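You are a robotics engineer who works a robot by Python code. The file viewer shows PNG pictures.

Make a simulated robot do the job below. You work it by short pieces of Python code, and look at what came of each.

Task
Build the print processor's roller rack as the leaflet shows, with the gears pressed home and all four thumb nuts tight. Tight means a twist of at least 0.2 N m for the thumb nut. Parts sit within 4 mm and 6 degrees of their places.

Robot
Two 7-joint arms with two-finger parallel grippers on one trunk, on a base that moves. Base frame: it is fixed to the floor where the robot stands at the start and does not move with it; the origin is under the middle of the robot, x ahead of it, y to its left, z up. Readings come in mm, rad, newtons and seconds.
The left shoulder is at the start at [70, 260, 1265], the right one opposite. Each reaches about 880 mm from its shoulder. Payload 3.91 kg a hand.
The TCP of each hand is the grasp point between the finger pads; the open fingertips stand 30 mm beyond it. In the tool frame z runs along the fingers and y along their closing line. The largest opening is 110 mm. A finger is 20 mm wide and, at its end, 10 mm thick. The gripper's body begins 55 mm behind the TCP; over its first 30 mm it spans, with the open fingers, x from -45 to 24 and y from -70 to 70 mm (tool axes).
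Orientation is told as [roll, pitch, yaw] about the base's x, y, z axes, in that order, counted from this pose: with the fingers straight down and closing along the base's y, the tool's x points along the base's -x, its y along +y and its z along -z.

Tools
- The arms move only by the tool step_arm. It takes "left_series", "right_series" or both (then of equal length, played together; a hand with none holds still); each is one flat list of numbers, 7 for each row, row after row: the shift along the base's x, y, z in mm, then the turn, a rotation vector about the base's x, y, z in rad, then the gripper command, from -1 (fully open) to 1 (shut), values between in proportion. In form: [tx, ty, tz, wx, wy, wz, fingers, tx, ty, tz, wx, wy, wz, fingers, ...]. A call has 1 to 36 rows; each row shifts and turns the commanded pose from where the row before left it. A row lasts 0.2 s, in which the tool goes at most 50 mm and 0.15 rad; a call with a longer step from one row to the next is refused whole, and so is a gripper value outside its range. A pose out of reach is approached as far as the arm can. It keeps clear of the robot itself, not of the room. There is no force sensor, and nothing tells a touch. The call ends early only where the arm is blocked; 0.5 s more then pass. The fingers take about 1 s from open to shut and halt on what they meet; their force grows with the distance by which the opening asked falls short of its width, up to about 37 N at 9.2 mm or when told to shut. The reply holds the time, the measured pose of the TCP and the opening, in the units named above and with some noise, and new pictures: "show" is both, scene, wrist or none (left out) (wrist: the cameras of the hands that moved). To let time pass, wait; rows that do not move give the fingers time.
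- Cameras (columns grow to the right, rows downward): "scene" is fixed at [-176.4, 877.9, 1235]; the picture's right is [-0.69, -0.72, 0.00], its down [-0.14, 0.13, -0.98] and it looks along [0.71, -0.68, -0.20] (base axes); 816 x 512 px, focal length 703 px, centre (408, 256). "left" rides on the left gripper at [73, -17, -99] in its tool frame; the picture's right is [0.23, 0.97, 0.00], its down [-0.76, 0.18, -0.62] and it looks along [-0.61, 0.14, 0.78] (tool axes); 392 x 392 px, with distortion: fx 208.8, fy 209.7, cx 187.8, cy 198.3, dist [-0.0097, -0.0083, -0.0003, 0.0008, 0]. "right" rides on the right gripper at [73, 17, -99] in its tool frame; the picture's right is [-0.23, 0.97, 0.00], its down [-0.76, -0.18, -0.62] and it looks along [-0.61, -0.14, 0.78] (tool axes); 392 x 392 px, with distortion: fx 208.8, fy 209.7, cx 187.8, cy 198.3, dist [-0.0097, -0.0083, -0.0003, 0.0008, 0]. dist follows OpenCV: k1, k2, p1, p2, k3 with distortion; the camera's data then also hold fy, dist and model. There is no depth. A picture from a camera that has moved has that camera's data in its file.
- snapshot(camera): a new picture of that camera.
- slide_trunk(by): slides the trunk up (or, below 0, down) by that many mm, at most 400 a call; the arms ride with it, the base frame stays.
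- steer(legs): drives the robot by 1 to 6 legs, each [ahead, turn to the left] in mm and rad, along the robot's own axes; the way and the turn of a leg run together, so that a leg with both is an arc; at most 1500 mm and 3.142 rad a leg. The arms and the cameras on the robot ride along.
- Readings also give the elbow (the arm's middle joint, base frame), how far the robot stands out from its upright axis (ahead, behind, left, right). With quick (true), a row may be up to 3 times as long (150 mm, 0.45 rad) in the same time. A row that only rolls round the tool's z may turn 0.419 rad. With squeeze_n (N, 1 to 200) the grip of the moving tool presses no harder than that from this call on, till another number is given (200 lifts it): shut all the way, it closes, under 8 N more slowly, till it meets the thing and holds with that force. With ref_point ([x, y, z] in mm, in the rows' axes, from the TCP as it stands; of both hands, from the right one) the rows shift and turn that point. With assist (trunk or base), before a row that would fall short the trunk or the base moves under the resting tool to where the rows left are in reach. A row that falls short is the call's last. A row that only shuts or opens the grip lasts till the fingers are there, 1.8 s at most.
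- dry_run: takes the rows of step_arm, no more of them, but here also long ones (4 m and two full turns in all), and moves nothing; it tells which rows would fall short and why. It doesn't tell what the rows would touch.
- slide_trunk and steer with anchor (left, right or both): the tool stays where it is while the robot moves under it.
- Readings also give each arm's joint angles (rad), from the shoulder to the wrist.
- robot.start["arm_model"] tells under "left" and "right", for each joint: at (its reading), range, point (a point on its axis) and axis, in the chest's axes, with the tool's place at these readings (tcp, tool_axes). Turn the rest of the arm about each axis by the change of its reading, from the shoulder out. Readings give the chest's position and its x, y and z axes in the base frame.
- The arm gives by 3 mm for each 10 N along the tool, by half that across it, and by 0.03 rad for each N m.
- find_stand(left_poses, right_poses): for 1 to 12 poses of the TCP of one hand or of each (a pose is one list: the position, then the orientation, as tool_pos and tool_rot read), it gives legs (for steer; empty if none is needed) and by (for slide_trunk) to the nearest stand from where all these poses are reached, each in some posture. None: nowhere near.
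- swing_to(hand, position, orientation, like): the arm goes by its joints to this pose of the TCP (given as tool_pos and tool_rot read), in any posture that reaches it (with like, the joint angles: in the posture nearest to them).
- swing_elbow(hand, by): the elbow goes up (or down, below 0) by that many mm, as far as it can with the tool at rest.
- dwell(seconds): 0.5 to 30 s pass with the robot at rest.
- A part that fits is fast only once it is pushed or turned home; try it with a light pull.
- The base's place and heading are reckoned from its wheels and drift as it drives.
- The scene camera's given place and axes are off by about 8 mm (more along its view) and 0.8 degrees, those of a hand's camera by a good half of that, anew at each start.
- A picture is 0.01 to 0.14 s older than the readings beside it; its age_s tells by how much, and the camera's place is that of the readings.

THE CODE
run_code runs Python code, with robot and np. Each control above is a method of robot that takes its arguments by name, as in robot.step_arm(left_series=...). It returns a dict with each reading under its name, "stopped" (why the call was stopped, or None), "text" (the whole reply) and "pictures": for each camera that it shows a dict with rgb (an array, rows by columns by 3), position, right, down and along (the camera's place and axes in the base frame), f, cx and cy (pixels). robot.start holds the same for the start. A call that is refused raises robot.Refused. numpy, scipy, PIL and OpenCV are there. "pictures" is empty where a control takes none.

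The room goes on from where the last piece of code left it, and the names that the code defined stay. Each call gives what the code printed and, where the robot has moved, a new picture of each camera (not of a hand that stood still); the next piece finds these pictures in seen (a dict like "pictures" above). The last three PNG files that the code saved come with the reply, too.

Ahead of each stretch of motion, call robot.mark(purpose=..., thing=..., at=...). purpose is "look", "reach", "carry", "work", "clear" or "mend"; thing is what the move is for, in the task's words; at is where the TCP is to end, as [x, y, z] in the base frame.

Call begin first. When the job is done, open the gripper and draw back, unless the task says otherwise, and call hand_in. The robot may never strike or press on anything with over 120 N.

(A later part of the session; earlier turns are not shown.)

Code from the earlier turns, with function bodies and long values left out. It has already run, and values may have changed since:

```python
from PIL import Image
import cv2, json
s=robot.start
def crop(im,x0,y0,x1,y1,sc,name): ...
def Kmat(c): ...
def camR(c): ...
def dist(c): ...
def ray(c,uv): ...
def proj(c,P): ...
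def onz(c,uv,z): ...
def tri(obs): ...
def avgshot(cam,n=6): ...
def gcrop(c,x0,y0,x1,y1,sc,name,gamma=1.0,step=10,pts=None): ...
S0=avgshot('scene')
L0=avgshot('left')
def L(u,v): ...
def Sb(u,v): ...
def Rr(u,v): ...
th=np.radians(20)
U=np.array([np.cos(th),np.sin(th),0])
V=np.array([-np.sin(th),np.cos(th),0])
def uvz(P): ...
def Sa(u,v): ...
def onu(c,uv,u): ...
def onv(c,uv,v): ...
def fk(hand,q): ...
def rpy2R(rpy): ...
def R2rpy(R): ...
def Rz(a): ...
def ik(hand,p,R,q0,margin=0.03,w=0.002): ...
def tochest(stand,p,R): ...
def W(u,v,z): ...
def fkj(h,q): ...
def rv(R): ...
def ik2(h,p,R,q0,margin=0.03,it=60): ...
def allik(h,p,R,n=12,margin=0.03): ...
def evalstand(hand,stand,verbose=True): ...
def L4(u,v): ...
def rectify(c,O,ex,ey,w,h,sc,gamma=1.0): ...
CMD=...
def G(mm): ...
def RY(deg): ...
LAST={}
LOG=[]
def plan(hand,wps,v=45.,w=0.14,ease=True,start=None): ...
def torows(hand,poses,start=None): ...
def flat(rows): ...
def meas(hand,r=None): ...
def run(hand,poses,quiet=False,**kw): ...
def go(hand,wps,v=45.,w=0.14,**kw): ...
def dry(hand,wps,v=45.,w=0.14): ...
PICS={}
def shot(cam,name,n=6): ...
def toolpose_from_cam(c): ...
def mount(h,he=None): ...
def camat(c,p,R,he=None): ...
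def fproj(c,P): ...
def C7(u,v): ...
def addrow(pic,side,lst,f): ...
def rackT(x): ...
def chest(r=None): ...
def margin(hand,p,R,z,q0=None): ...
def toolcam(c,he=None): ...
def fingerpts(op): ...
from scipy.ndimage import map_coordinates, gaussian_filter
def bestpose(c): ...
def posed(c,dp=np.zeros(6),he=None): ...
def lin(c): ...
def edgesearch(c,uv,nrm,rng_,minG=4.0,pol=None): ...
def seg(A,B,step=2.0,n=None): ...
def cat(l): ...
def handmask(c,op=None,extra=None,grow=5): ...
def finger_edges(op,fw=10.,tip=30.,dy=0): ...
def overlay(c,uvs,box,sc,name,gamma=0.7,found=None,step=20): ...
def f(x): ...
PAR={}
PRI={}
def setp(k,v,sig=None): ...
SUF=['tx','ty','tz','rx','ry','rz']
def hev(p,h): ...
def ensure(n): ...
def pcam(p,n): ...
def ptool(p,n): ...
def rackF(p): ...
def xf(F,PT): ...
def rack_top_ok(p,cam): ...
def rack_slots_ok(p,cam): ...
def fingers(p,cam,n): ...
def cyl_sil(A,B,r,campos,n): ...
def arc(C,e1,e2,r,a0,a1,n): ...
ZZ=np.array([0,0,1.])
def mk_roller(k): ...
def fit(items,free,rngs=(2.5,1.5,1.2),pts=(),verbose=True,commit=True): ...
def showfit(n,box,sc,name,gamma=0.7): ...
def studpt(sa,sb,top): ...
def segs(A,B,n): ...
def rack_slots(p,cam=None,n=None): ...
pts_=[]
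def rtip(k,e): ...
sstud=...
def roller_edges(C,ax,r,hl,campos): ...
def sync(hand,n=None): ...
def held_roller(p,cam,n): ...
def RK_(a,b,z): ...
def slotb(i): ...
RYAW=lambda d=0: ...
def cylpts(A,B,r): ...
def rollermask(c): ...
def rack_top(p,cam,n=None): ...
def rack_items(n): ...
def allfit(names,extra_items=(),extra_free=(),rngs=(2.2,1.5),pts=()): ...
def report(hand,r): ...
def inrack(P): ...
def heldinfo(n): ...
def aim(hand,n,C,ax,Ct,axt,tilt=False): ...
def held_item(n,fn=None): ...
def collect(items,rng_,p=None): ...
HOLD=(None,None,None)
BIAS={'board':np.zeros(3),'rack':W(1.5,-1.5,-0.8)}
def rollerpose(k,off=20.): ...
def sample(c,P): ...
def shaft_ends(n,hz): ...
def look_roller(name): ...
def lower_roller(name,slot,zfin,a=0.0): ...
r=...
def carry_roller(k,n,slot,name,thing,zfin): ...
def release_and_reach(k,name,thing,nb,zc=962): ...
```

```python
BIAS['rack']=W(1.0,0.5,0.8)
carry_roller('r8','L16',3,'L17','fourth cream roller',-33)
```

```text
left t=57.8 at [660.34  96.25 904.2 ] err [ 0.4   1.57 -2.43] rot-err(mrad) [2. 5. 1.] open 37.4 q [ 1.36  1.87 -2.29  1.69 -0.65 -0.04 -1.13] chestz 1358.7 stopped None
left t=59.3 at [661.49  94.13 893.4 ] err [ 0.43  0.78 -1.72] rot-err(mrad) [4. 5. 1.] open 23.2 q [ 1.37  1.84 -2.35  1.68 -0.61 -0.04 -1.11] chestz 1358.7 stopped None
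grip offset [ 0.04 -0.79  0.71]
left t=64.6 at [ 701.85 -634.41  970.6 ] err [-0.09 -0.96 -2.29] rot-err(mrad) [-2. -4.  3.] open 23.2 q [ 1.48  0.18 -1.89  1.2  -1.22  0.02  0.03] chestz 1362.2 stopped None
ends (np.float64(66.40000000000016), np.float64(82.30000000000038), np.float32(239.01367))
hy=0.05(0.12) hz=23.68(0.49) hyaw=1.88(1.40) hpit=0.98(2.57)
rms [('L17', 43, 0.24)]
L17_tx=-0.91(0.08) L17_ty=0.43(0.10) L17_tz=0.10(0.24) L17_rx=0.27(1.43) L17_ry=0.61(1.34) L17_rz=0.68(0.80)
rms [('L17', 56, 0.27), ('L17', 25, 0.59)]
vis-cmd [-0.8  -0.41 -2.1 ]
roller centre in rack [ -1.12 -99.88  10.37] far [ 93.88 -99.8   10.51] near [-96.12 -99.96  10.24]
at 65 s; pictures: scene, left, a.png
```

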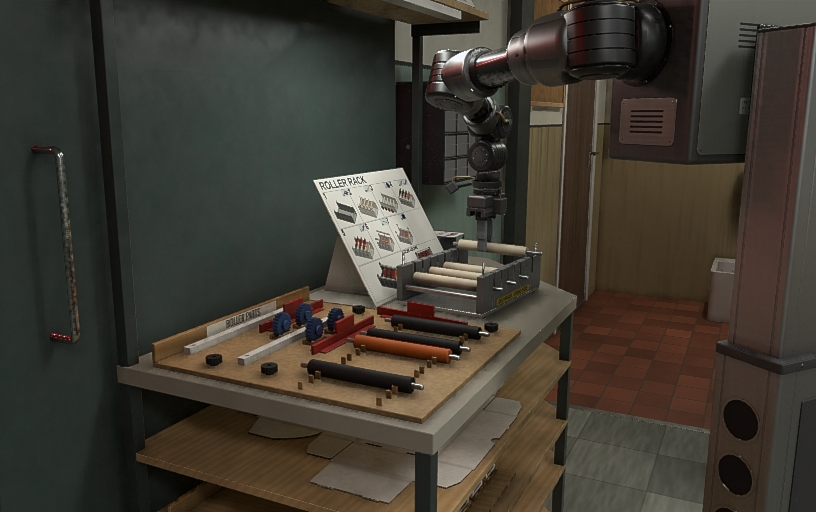

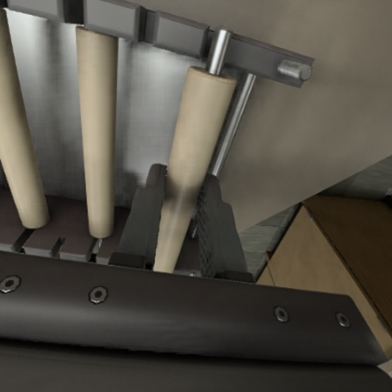

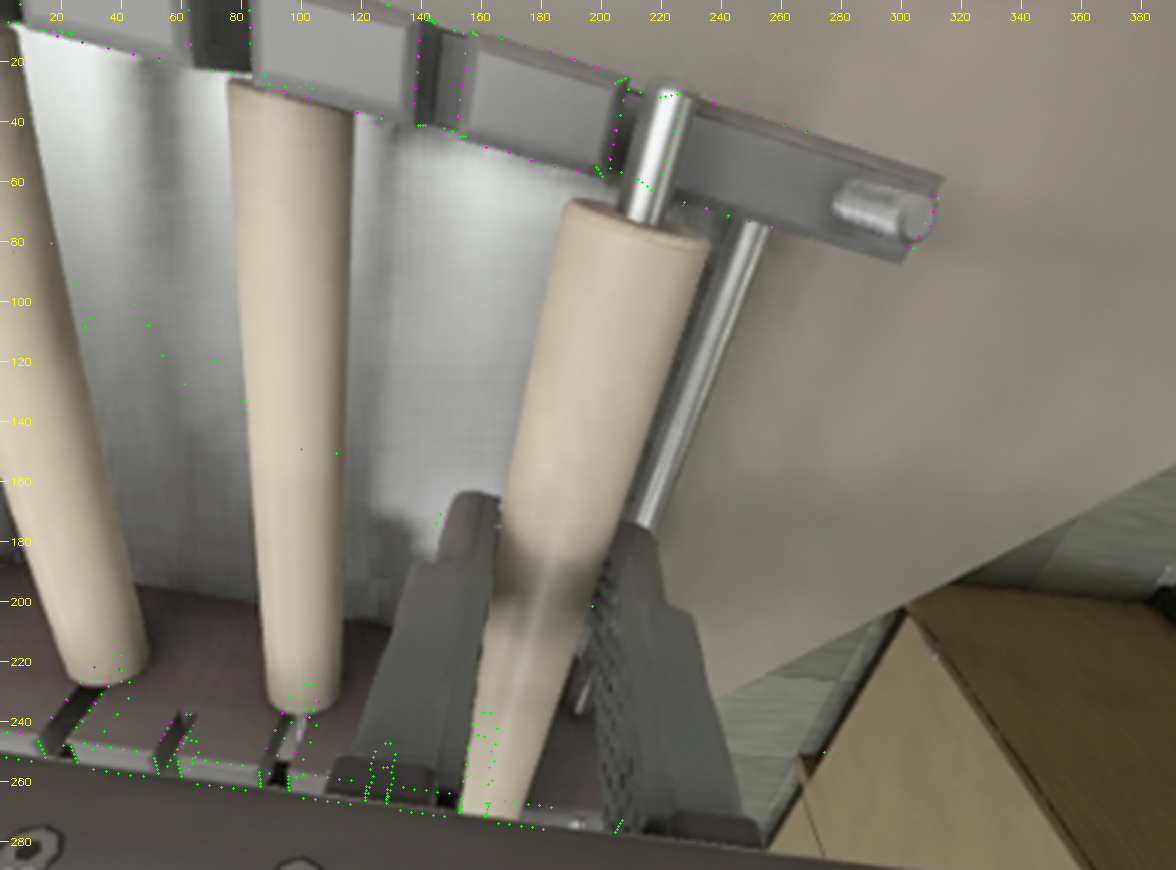

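```python
lower_roller('L17',3,-33.3,a=-0.3)
L0['cam']='left'; L0['meas']=meas('left',s); L0['open']=110; L0['cmd']=None; PICS['L0']=L0
for i,k in enumerate(SUF): setp('L0_'+k,0,[15,15,0.6,1.5,1.5,15][i])
tips0={'r1':[(173,315),None],'r2':[(271,230),(515,825)],'r3':[(427,270),(614,815)],'r4':[(557,245),(713,800)],'r5':[(675,152),(816,790)],'r6':[(818,128),(918,776)],'r7':[(968,175),(1022,764)],'r8':[(1113,80),(1127,752)]}
pp=[]
for k,(a_,b_) in tips0.items():
    pp.append(('L0',rtip(k,-1),np.array(L(*a_)),1.0))
    if b_: pp.append(('L0',rtip(k,1),np.array(L(*b_)),1.0))
fit([],['L0*','lshaft'],rngs=(1,),pts=pp)
fit([('L0',mk_roller(k)) for k in tips0],['L0*'],rngs=(2,1.5))
c0=pcam(PAR,'L0'); cs=pcam(PAR,'S1')
for k,(a_,b_) in dict(g1=((615,950),(787,200)),g2=((755,935),(697,238)),g3=((657,1058),(655,178)),g4=((787,1043),(567,218)),nutA=((50,394),(1405,216)),nutB=((1089,839),(518,379)),nutC=((1110,1012),(296,345)),b1=((1045,954),(428,342)),b2=((1056,1114),(214,300))).items():
    P,e=tri([(c0,L(*a_)),(cs,Sb(*b_))]); print(k,uvz(P),np.round(e,1))
Image.fromarray(rectify(c0,W(1050,130,872),-V,-U,480,330,3,0.8)).save('a.png')
gcrop(S0,255,290,375,360,12,'b.png',0.6,10)
```

```text
roller centre in rack [ -1.12 -99.88  10.37] far [ 93.88 -99.8   10.51] near [-96.12 -99.96  10.24]
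left t=66.3 at [ 701.8  -633.64  928.9 ] err [-1.08 -1.32 -0.32] rot-err(mrad) [-1.  1.  2.] open 23.2 q [ 1.4   0.15 -1.92  1.1  -1.16  0.01 -0.03] chestz 1362.2 stopped None
roller by readings [ -0.56 -99.57 -31.45]
L0_tx=1.60(0.83) L0_ty=7.00(0.73) L0_tz=-0.25(0.56) L0_rx=0.05(1.48) L0_ry=0.23(1.49) L0_rz=1.17(3.09) lshaft=120.08(0.84)
rms []
L0_tx=1.54(0.47) L0_ty=7.12(0.43) L0_tz=-0.38(0.27) L0_rx=-0.29(1.19) L0_ry=0.08(1.38) L0_rz=-0.74(0.80)
rms [('L0', 62, 0.12), ('L0', 59, 0.22), ('L0', 84, 0.27), ('L0', 83, 0.51), ('L0', 84, 0.25), ('L0', 84, 0.44), ('L0', 84, 0.22), ('L0', 84, 0.19)]
g1 [ 810.41 -154.38  881.06] [1.9 1.9]
g2 [811.07 -84.69 881.77] [0.7 0.7]
g3 [ 880.68 -153.26  882.3 ] [0.6 0.6]
g4 [879.47 -83.78 881.79] [0.5 0.5]
nutA [ 557.68 -284.65  871.83] [0.1 0.1]
nutB [783.7   76.18 874.  ] [0.2 0.2]
nutC [886.54  83.47 873.76] [0.3 0.3]
b1 [846.83  52.36 871.66] [0.6 0.6]
b2 [958.33  52.1  872.05] [0. 0.]
at 66 s; pictures: scene, left, a.png, b.png
```

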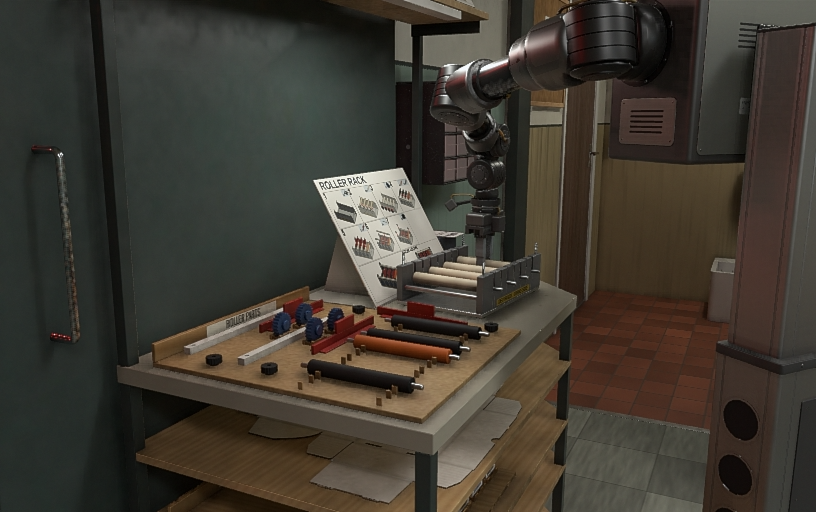

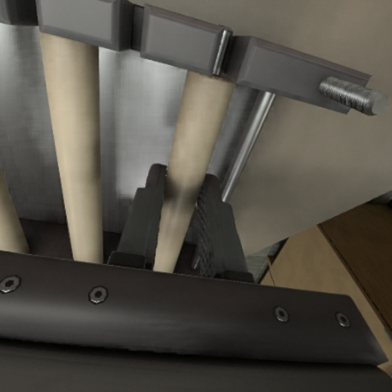

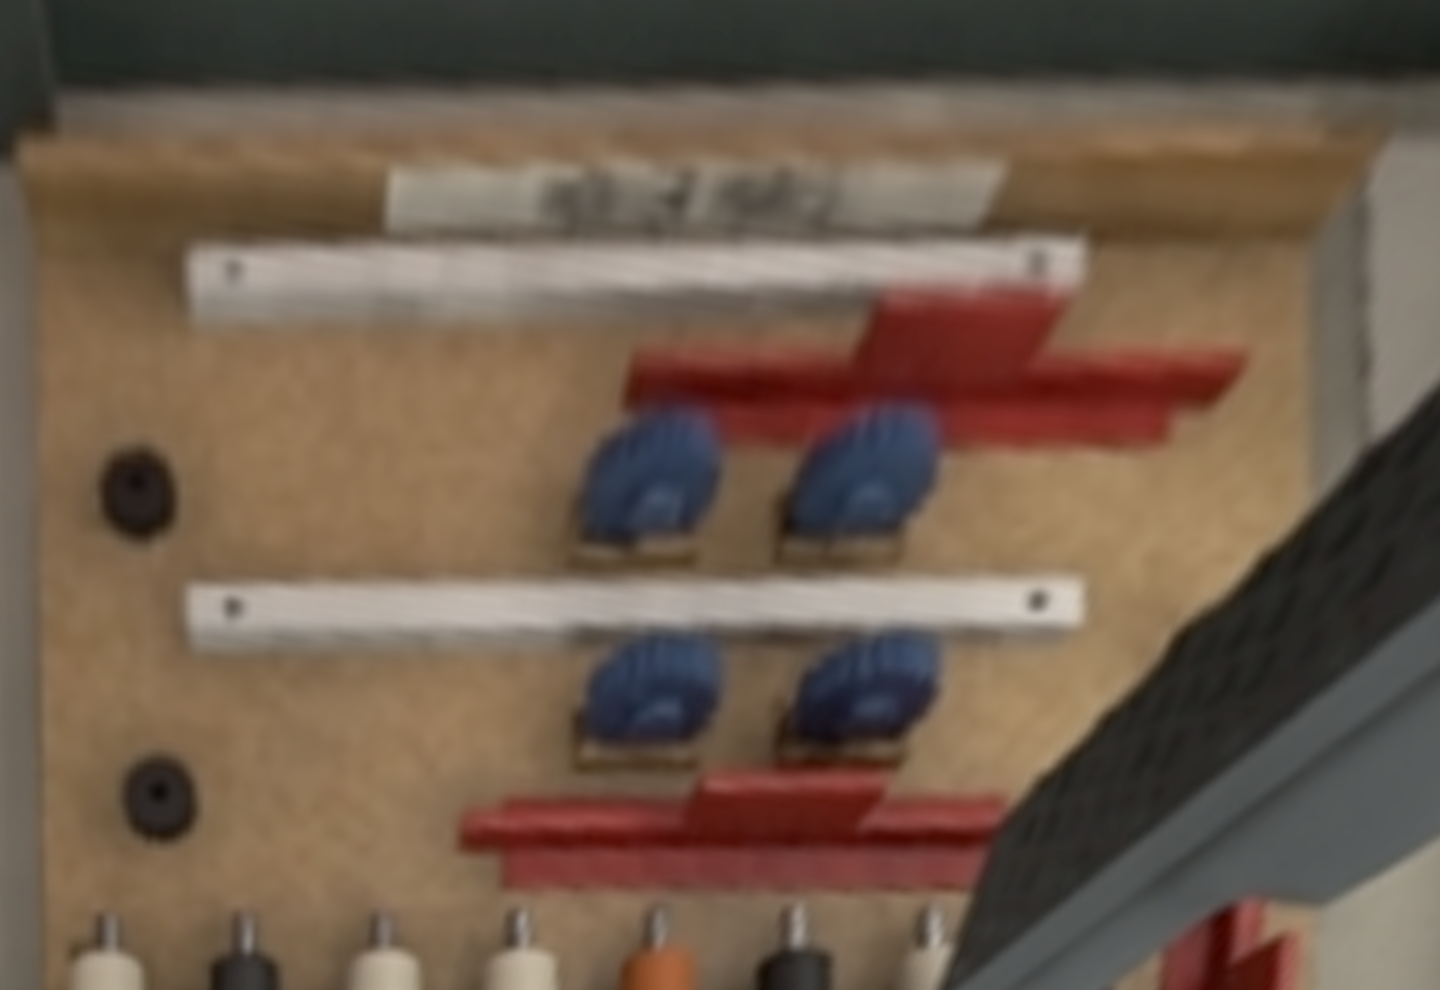

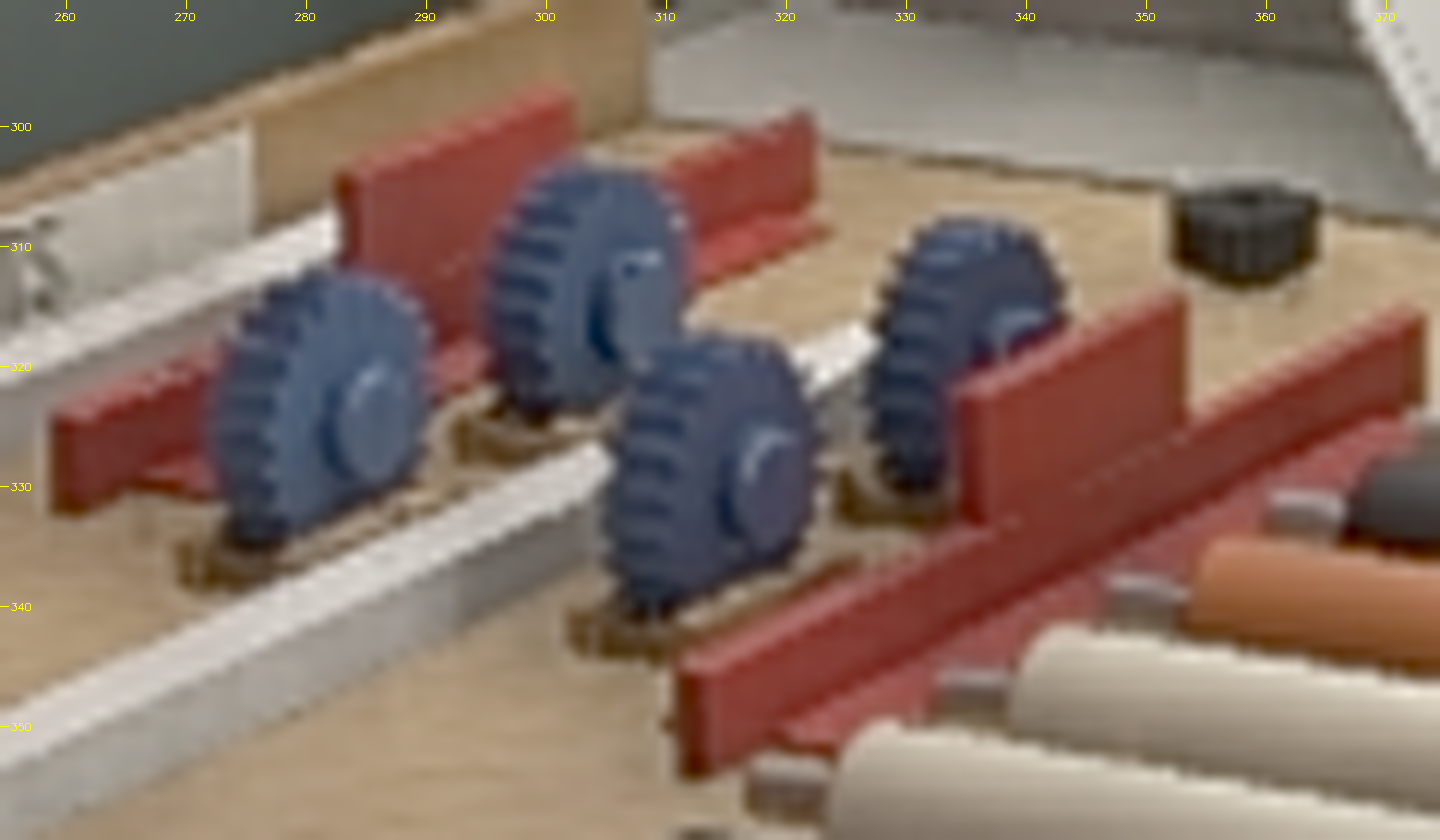

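```python
c=shot('left','L18'); rollermask(c)
fit(rack_items('L18'),['L18*'],rngs=(4,2,1.5)); heldinfo('L18')
p=CMD['left']['p'].copy()
robot.mark(purpose='clear',thing='placed roller',at=list(np.r_[p[:2],965]))
go('left',[(None,None,G(37)),(np.r_[p[:2],965],None,None,25)],quiet=True)
robot.mark(purpose='reach',thing='first gear',at=list(W(810,-154,903)))
go('left',[(W(740,-330,985),RY(-181),G(50)),(W(812,-175,975),RY(-179.6),G(56)),(W(818,-157,968),None,None,15),HOLD])
c=shot('left','L19'); gcrop(c,0,0,392,280,4,'a.png',0.7,20)
```

```text
L18_tx=0.52(0.05) L18_ty=-0.72(0.10) L18_tz=0.70(0.19) L18_rx=0.09(1.46) L18_ry=-0.28(1.47) L18_rz=-0.17(1.05)
rms [('L18', 44, 0.42)]
roller centre in rack [   0.25 -100.61  -31.17] far [  95.25 -100.59  -31.34] near [ -94.75 -100.63  -31.01]
left t=71.2 at [ 817.66 -157.45  966.1 ] err [-0.34 -0.45 -1.9 ] rot-err(mrad) [-3. -0.  7.] open 56.3 q [ 1.53  1.34 -2.    1.67 -1.1  -0.06 -0.58] chestz 1357.8 stopped None
at 71 s; pictures: scene, left, a.png
```

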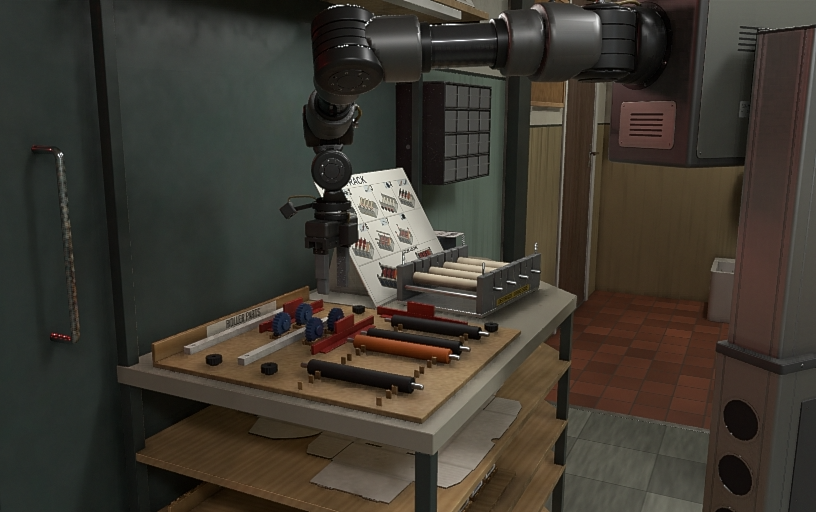

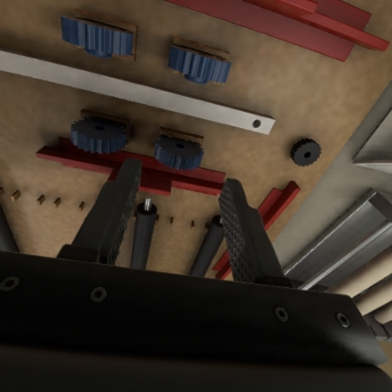

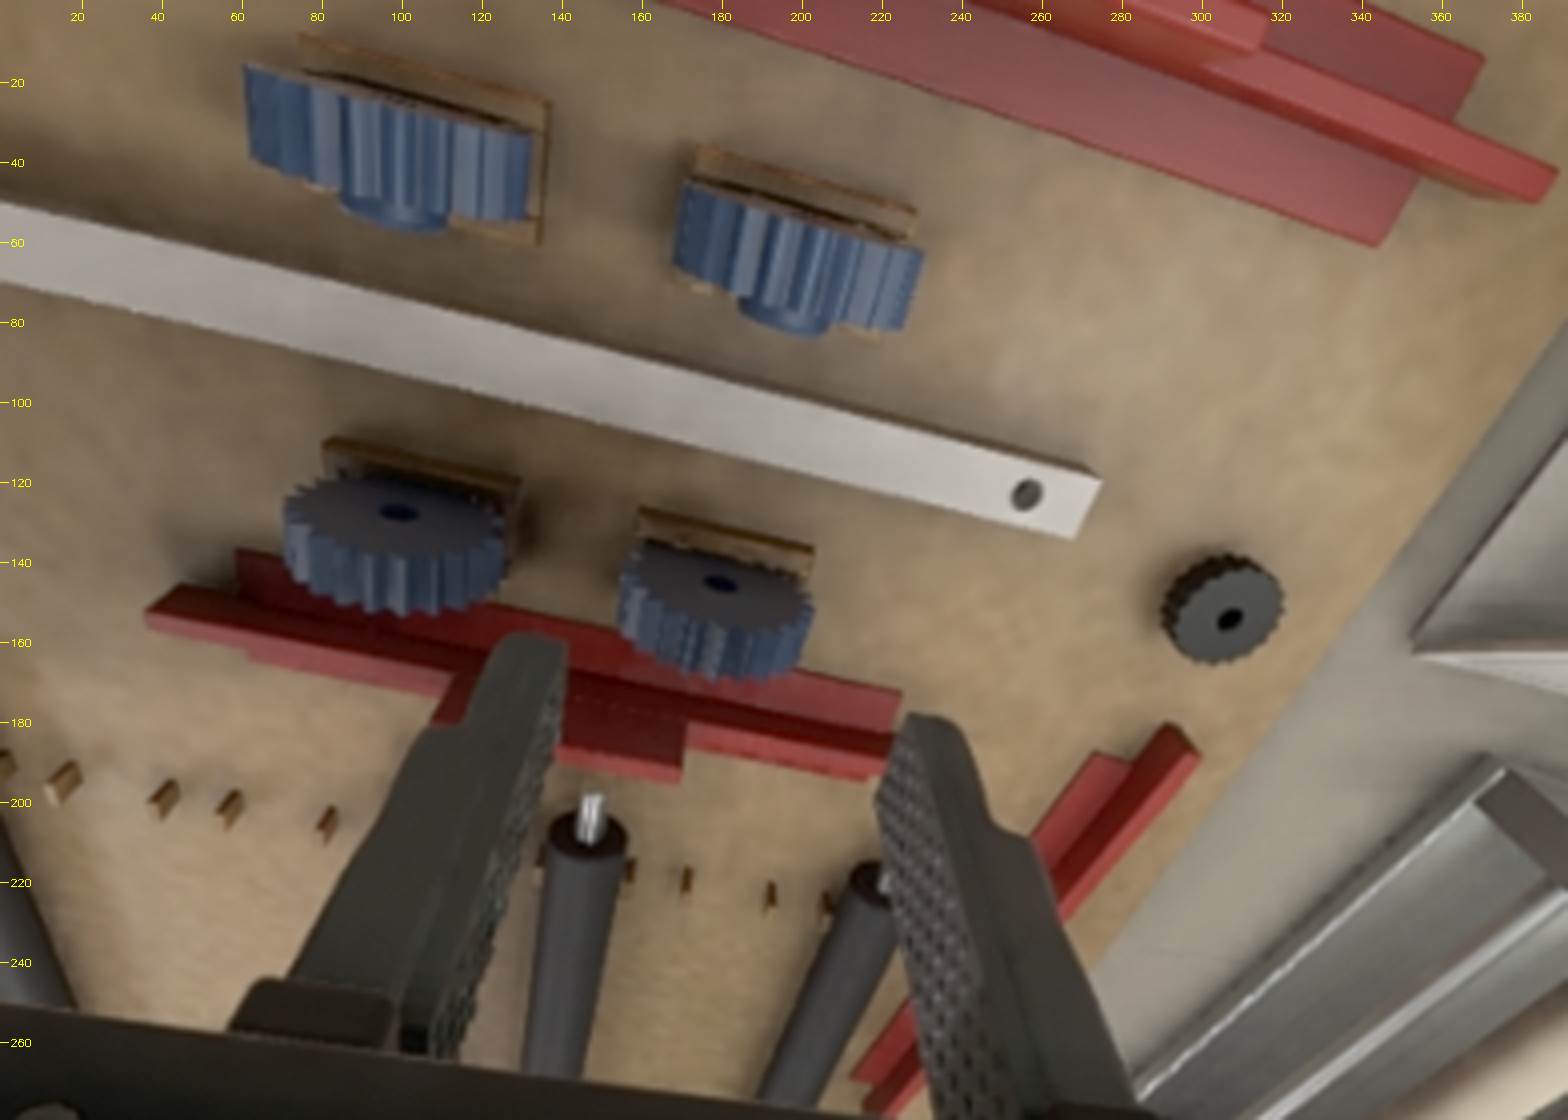

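```python
fit(rack_items('L18'),['L18*'],rngs=(2,1.5)); showfit('L18',(0,0,392,290),4,'a.png')
ensure('L19'); c=pcam(PAR,'L19')
Image.fromarray(rectify(c,W(905,-45,882),-V,-U,150,130,8,0.7)).save('b.png')
for uv in [(721,583),(398,512)]: print(uvz(onz(c,L4(*uv),881.5)))
print('bar hole',uvz(onz(c,L4(1027,494),871)),'nutD',uvz(onz(c,L4(1230,620),873.5)))
gcrop(PICS['L19'],60,100,220,180,9,'c.png',0.55,10)
```

```text
L18_tx=0.52(0.05) L18_ty=-0.72(0.10) L18_tz=0.70(0.19) L18_rx=0.07(1.46) L18_ry=-0.28(1.47) L18_rz=-0.18(1.05)
rms [('L18', 44, 0.42)]
[ 818.52 -155.46  881.5 ]
[817.96 -86.05 881.5 ]
bar hole [ 850.21 -217.29  871.  ] nutD [ 834.98 -277.    873.5 ]
at 71 s; pictures: a.png, b.png, c.png
```

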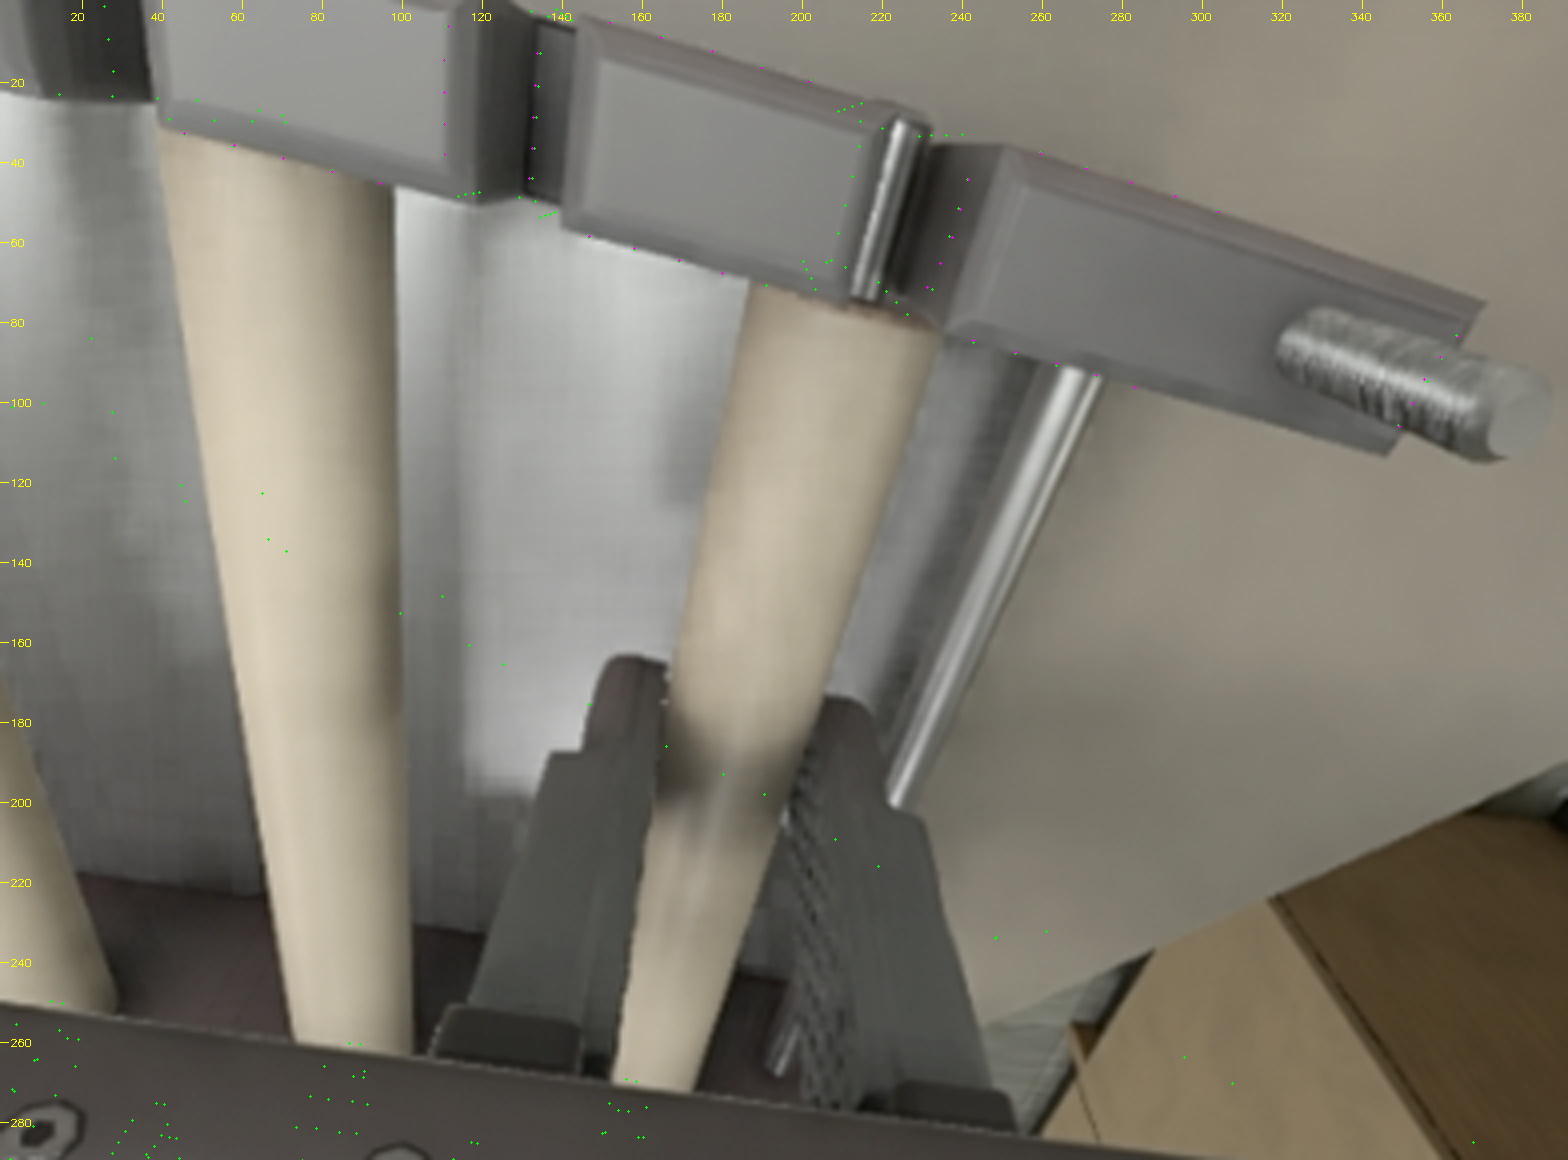

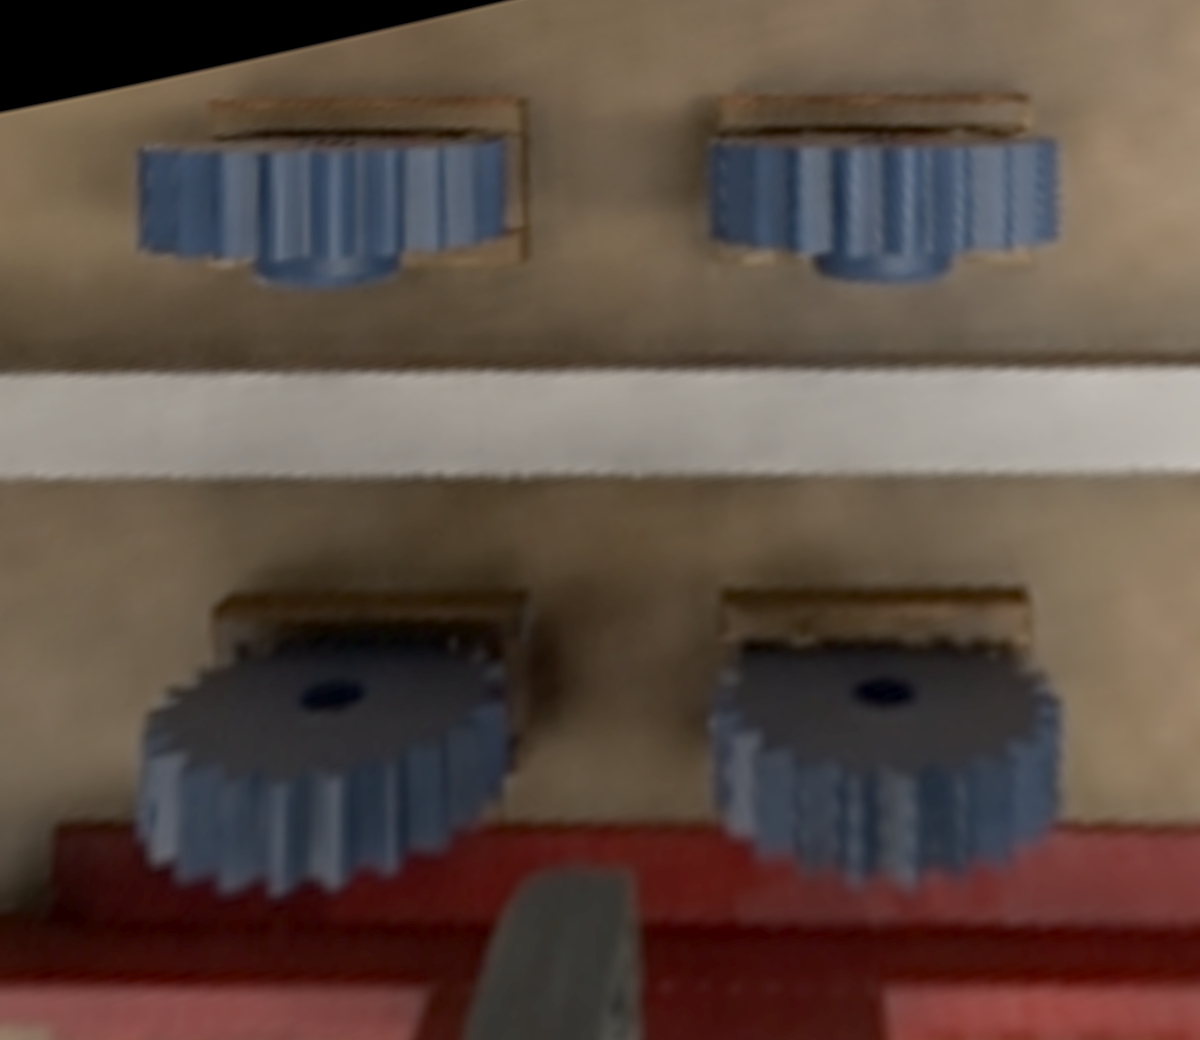

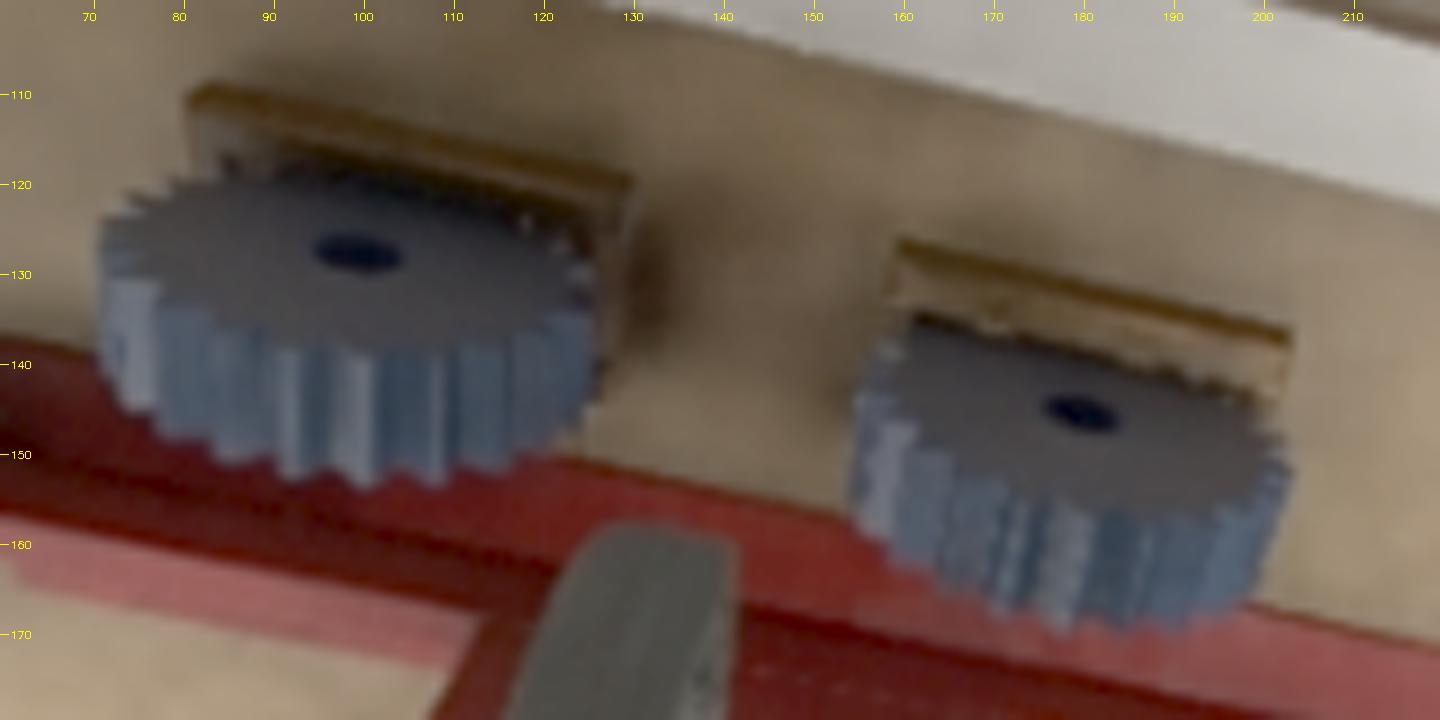

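```python
def edge_score(n,fn,dps,okfn=None):
    c=PICS[n]; im=gaussian_filter(lin(c),(0.7,0.7,0)); gy,gx=np.gradient(im,axis=(0,1)); m=c.get('mask'); m=handmask(c) if m is None else m
    out=[]
    for dp in dps:
        cam=posed(c,dp); P,T=fn(PAR,cam,n); uv=fproj(cam,P); t=fproj(cam,P+0.2*T)-uv; t/=np.linalg.norm(t,axis=1)[:,None]+1e-9
        ok=((P-cam['position'])@cam['along']>0.45*np.linalg.norm(P-cam['position'],axis=1))&(uv>2).all(1)&(uv<389).all(1)
        uv=uv[ok];t=t[ok]; k=~m[uv[:,1].astype(int),uv[:,0].astype(int)]; uv=uv[k].astype(np.float32);t=t[k]
        a=cv2.remap(gx,uv[:,:1],uv[:,1:],cv2.INTER_LINEAR)[:,0]; b=cv2.remap(gy,uv[:,:1],uv[:,1:],cv2.INTER_LINEAR)[:,0]
        g=np.sqrt(((a*-t[:,1:]+b*t[:,:1])**2).mean(1)); out.append(np.minimum(g,18).mean())
    return np.array(out)
def locate_rack(n,extra=(),verbose=True,span=3.0):
    ensure(n); O,R=rackF(PAR); dp=np.zeros(6)
    for axis in (1,0,1):
        offs=np.arange(-span,span+0.01,0.25); dps=[dp+np.r_[R[:,axis]*(o-dp[:3]@R[:,axis]),0,0,0] for o in offs]
        sc=edge_score(n,rack_top,dps)-0.03*offs**2; dp=dps[int(sc.argmax())]
    for k,v in zip(SUF,dp): PAR[n+'_'+k]=v
    for k in SUF[:3]: PRI[n+'_'+k]=(0,1.0)
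    fit(rack_items(n)+list(extra),[n+'*'],rngs=(2,1.5),verbose=verbose)
    print(n,'vis-meas(rack axes)',(ptool(PAR,n)[0]-PICS[n]['meas'][0])@R)
for n in ('L9','L10','L12','L15','L17','L18'): locate_rack(n,verbose=False)
heldinfo('L18')
def circ(C,nrm,r,n=20):
    nrm=nrm/np.linalg.norm(nrm); e1=np.cross(nrm,ZZ if abs(nrm[2])<0.9 else U); e1/=np.linalg.norm(e1); return arc(C,e1,np.cross(nrm,e1),r,0,360,n)
setp('gz',880.5,2); setp('borer',4,0.5)
for k,(u,v) in dict(g1=(817.9,-155.4),g2=(817.4,-85.6),g3=(887.7,-155),g4=(887.2,-85.2)).items(): setp(k+'u',u,3);setp(k+'v',v,3)
UB=np.array([np.cos(th+np.radians(0.35)),np.sin(th+np.radians(0.35)),0]); VB=np.cross(ZZ,UB)
def mk_bore(k): return lambda p,cam,n: circ(W(p[k+'u'],p[k+'v'],p['gz']),UB,p['borer'])
def gearpose(k): return W(PAR[k+'u'],PAR[k+'v'],PAR['gz']+20)-12*UB
e=meas('left')[0]-CMD['left']['p']
go('left',[(gearpose('g1')+[0,0,45]-e,RY(-179.9),None,18),(gearpose('g1')+[0,0,33]-e,None,None,8),HOLD])
c=shot('left','L20')
fit([(n,mk_bore(k),dict(nomask=True,minG=2)) for n,k in(('L19','g1'),('L19','g2'),('L20','g1'),('L20','g2'))],['g1u','g1v','g2u','g2v','gz','borer','L19*','L20*'],rngs=(3,2,1.5))
showfit('L20',(30,60,290,240),6,'b.png',0.55)
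```

```text
L9 vis-meas(rack axes) [-0.36 -0.    0.74]
L10 vis-meas(rack axes) [-1.18 -0.56 -0.35]
L12 vis-meas(rack axes) [ 0.55 -0.7   0.27]
L15 vis-meas(rack axes) [-0.72  0.71  0.69]
L17 vis-meas(rack axes) [-0.77  0.49  0.2 ]
L18 vis-meas(rack axes) [ 0.81 -1.06  0.39]
roller centre in rack [   0.26 -100.65  -31.06] far [  95.26 -100.61  -31.25] near [ -94.74 -100.68  -30.88]
left t=72.4 at [ 805.15 -154.39  934.2 ] err [-1.09  0.63 -1.2 ] rot-err(mrad) [ 0. -3.  3.] open 56.3 q [ 1.44  1.33 -2.02  1.67 -1.   -0.09 -0.58] chestz 1357.8 stopped None
g1u=818.01(0.86) g1v=-155.27(0.48) g2u=817.55(0.87) g2v=-85.77(0.75) gz=880.25(1.74) borer=3.95(0.09) L19_tx=0.17(0.45) L19_ty=0.25(0.43) L19_tz=-0.15(0.53) L19_rx=0.08(1.47) L19_ry=-0.07(1.48) L19_rz=-0.05(1.42) L20_tx=-0.17(0.45) L20_ty=-0.25(0.43) L20_tz=0.18(0.51) L20_rx=-0.07(1.48) L20_ry=0.10(1.49) L20_rz=0.04(1.42)
rms [('L19', 20, 0.08), ('L19', 20, 0.19), ('L20', 20, 0.11), ('L20', 20, 0.14)]
at 72 s; pictures: scene, left, b.png
```

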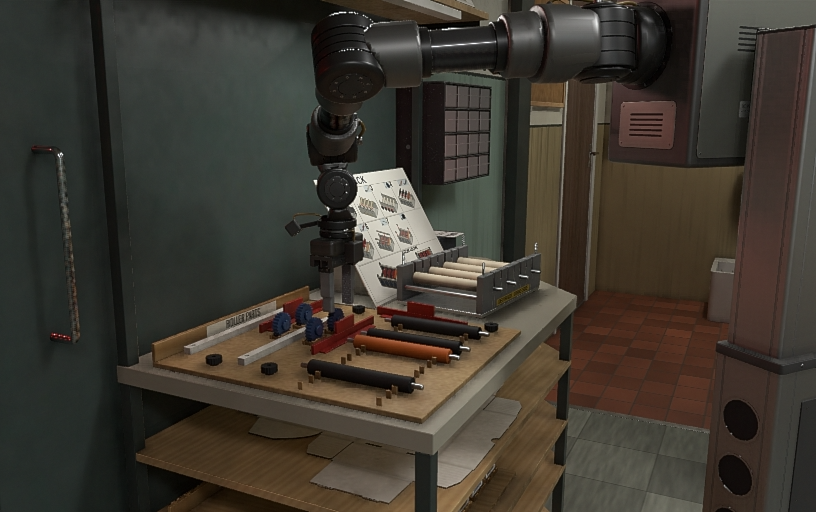

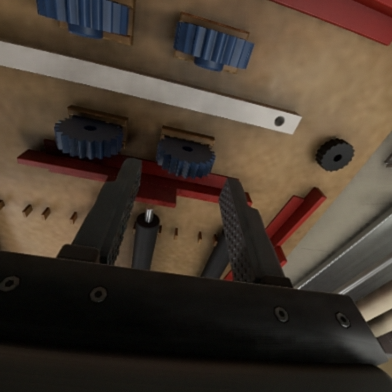

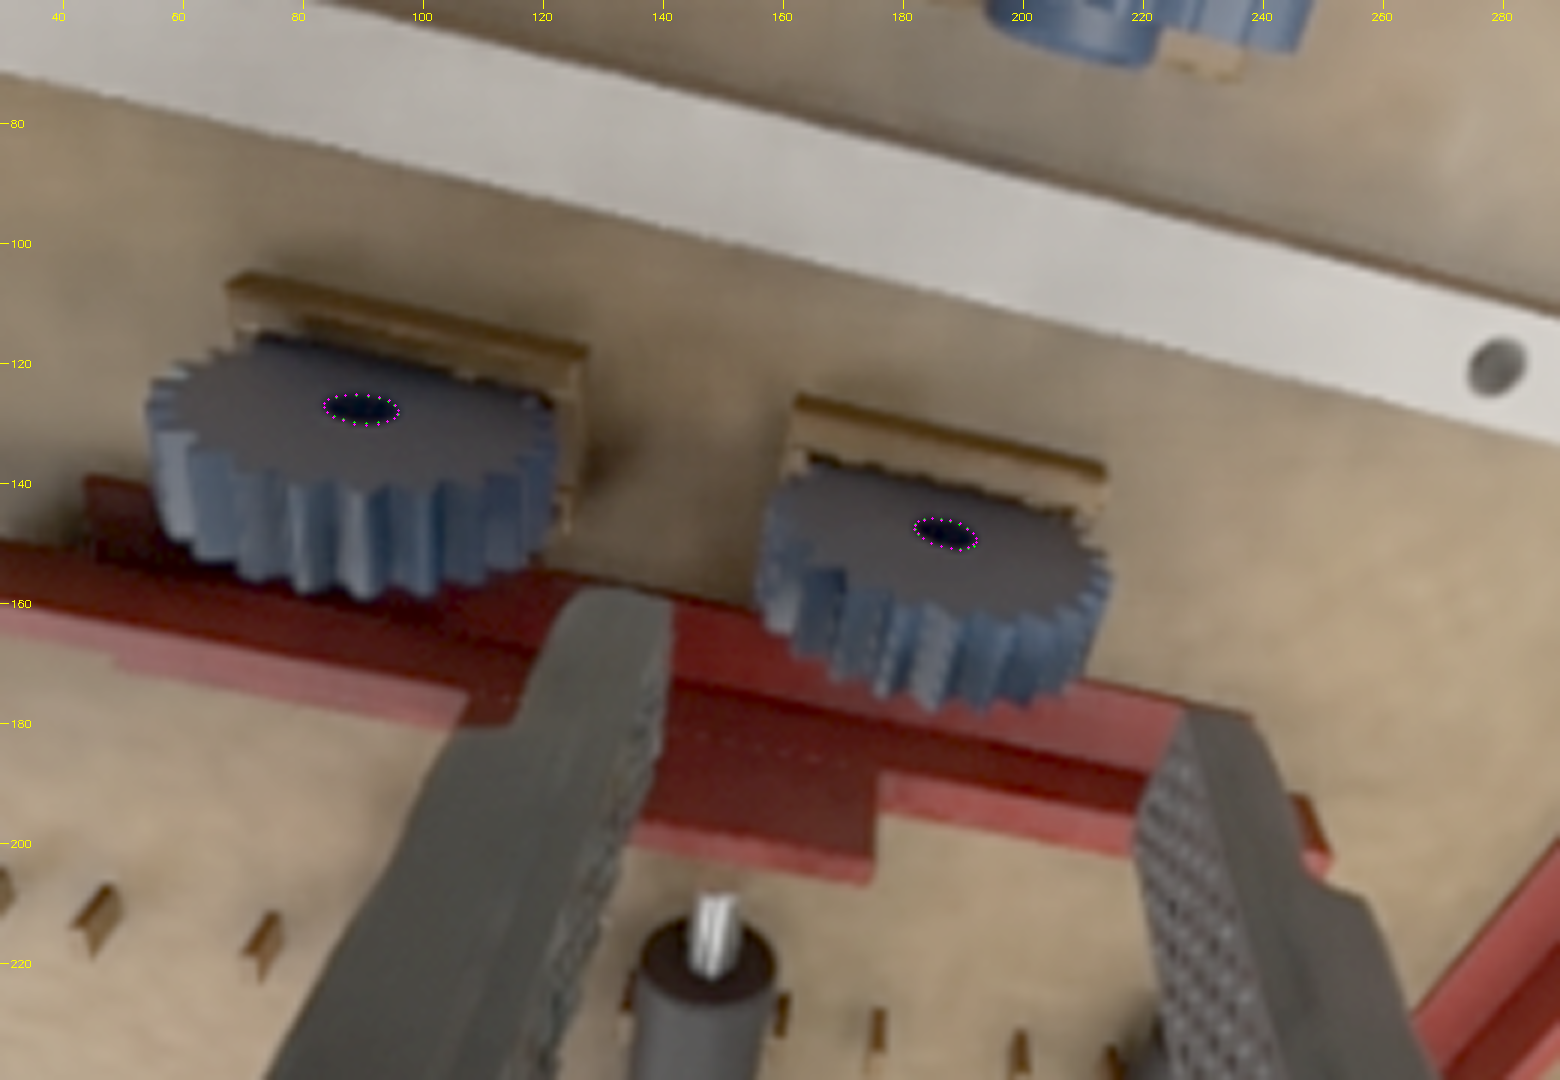

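```python
O,R=rackF(PAR)
offs=np.arange(-3,3.01,0.25)
print(edge_score('L18',rack_top,[np.r_[R[:,1]*o+R[:,0]*0.8+[0,0,0.4],0,0,0] for o in offs]))
setp('r7u',PAR['r7u'],1)
def mk_rtop(k):
    def fn(p,cam,n=None):
        y=th+np.radians(p[k+'yaw']); ax=np.array([np.cos(y),np.sin(y),0]); C=W(p[k+'u'],p[k+'v'],p['rollz'])
        P,T=cyl_sil(C-ax*75,C+ax*75,12.,cam['position'],20); m=P[:,2]>p['rollz']; return P[m],T[m]
    return fn
fit([('S1',mk_rtop('r%d'%i)) for i in range(1,9)]+[('S1',rack_top,dict(ok=lambda p,cam: np.abs(rack_top(p,cam)[1]@R[:,1])>0.9))],['scene*'],rngs=(2,1.5),pts=pts_+sstud)
cs=pcam(PAR,'S1')
uv=[]
for k in ('g1','g2','g3','g4'):
    C=W(PAR[k+'u'],PAR[k+'v'],PAR['gz'])
    uv+=[fproj(cs,circ(C-14*UB,UB,22,40)[0]),fproj(cs,circ(C-18*UB,UB,9,20)[0]),fproj(cs,circ(C,UB,22,40)[0])]
overlay(PICS['S1'],np.vstack(uv),(262,295,352,350),16,'a.png',0.6)
showfit('S1',(270,235,550,420),5,'b.png')
```

```text
[2.34 2.37 2.42 2.42 2.29 2.27 2.53 2.89 3.64 3.99 4.01 4.   3.84 3.59 3.22 3.13 3.6  4.17 4.72 5.23 5.25 4.75 4.55 4.14 3.97]
scene_tx=-0.52(2.71) scene_ty=11.55(2.15) scene_tz=9.70(2.22) scene_rx=-2.58(1.08) scene_ry=0.92(1.36) scene_rz=3.52(1.69)
rms [('S1', 20, 0.43), ('S1', 20, 0.28), ('S1', 20, 0.61), ('S1', 20, 0.21), ('S1', 20, 0.26), ('S1', 20, 0.17), ('S1', 19, 0.9), ('S1', 20, 0.2), ('S1', 159, 0.44)]
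at 72 s; pictures: a.png, b.png
```

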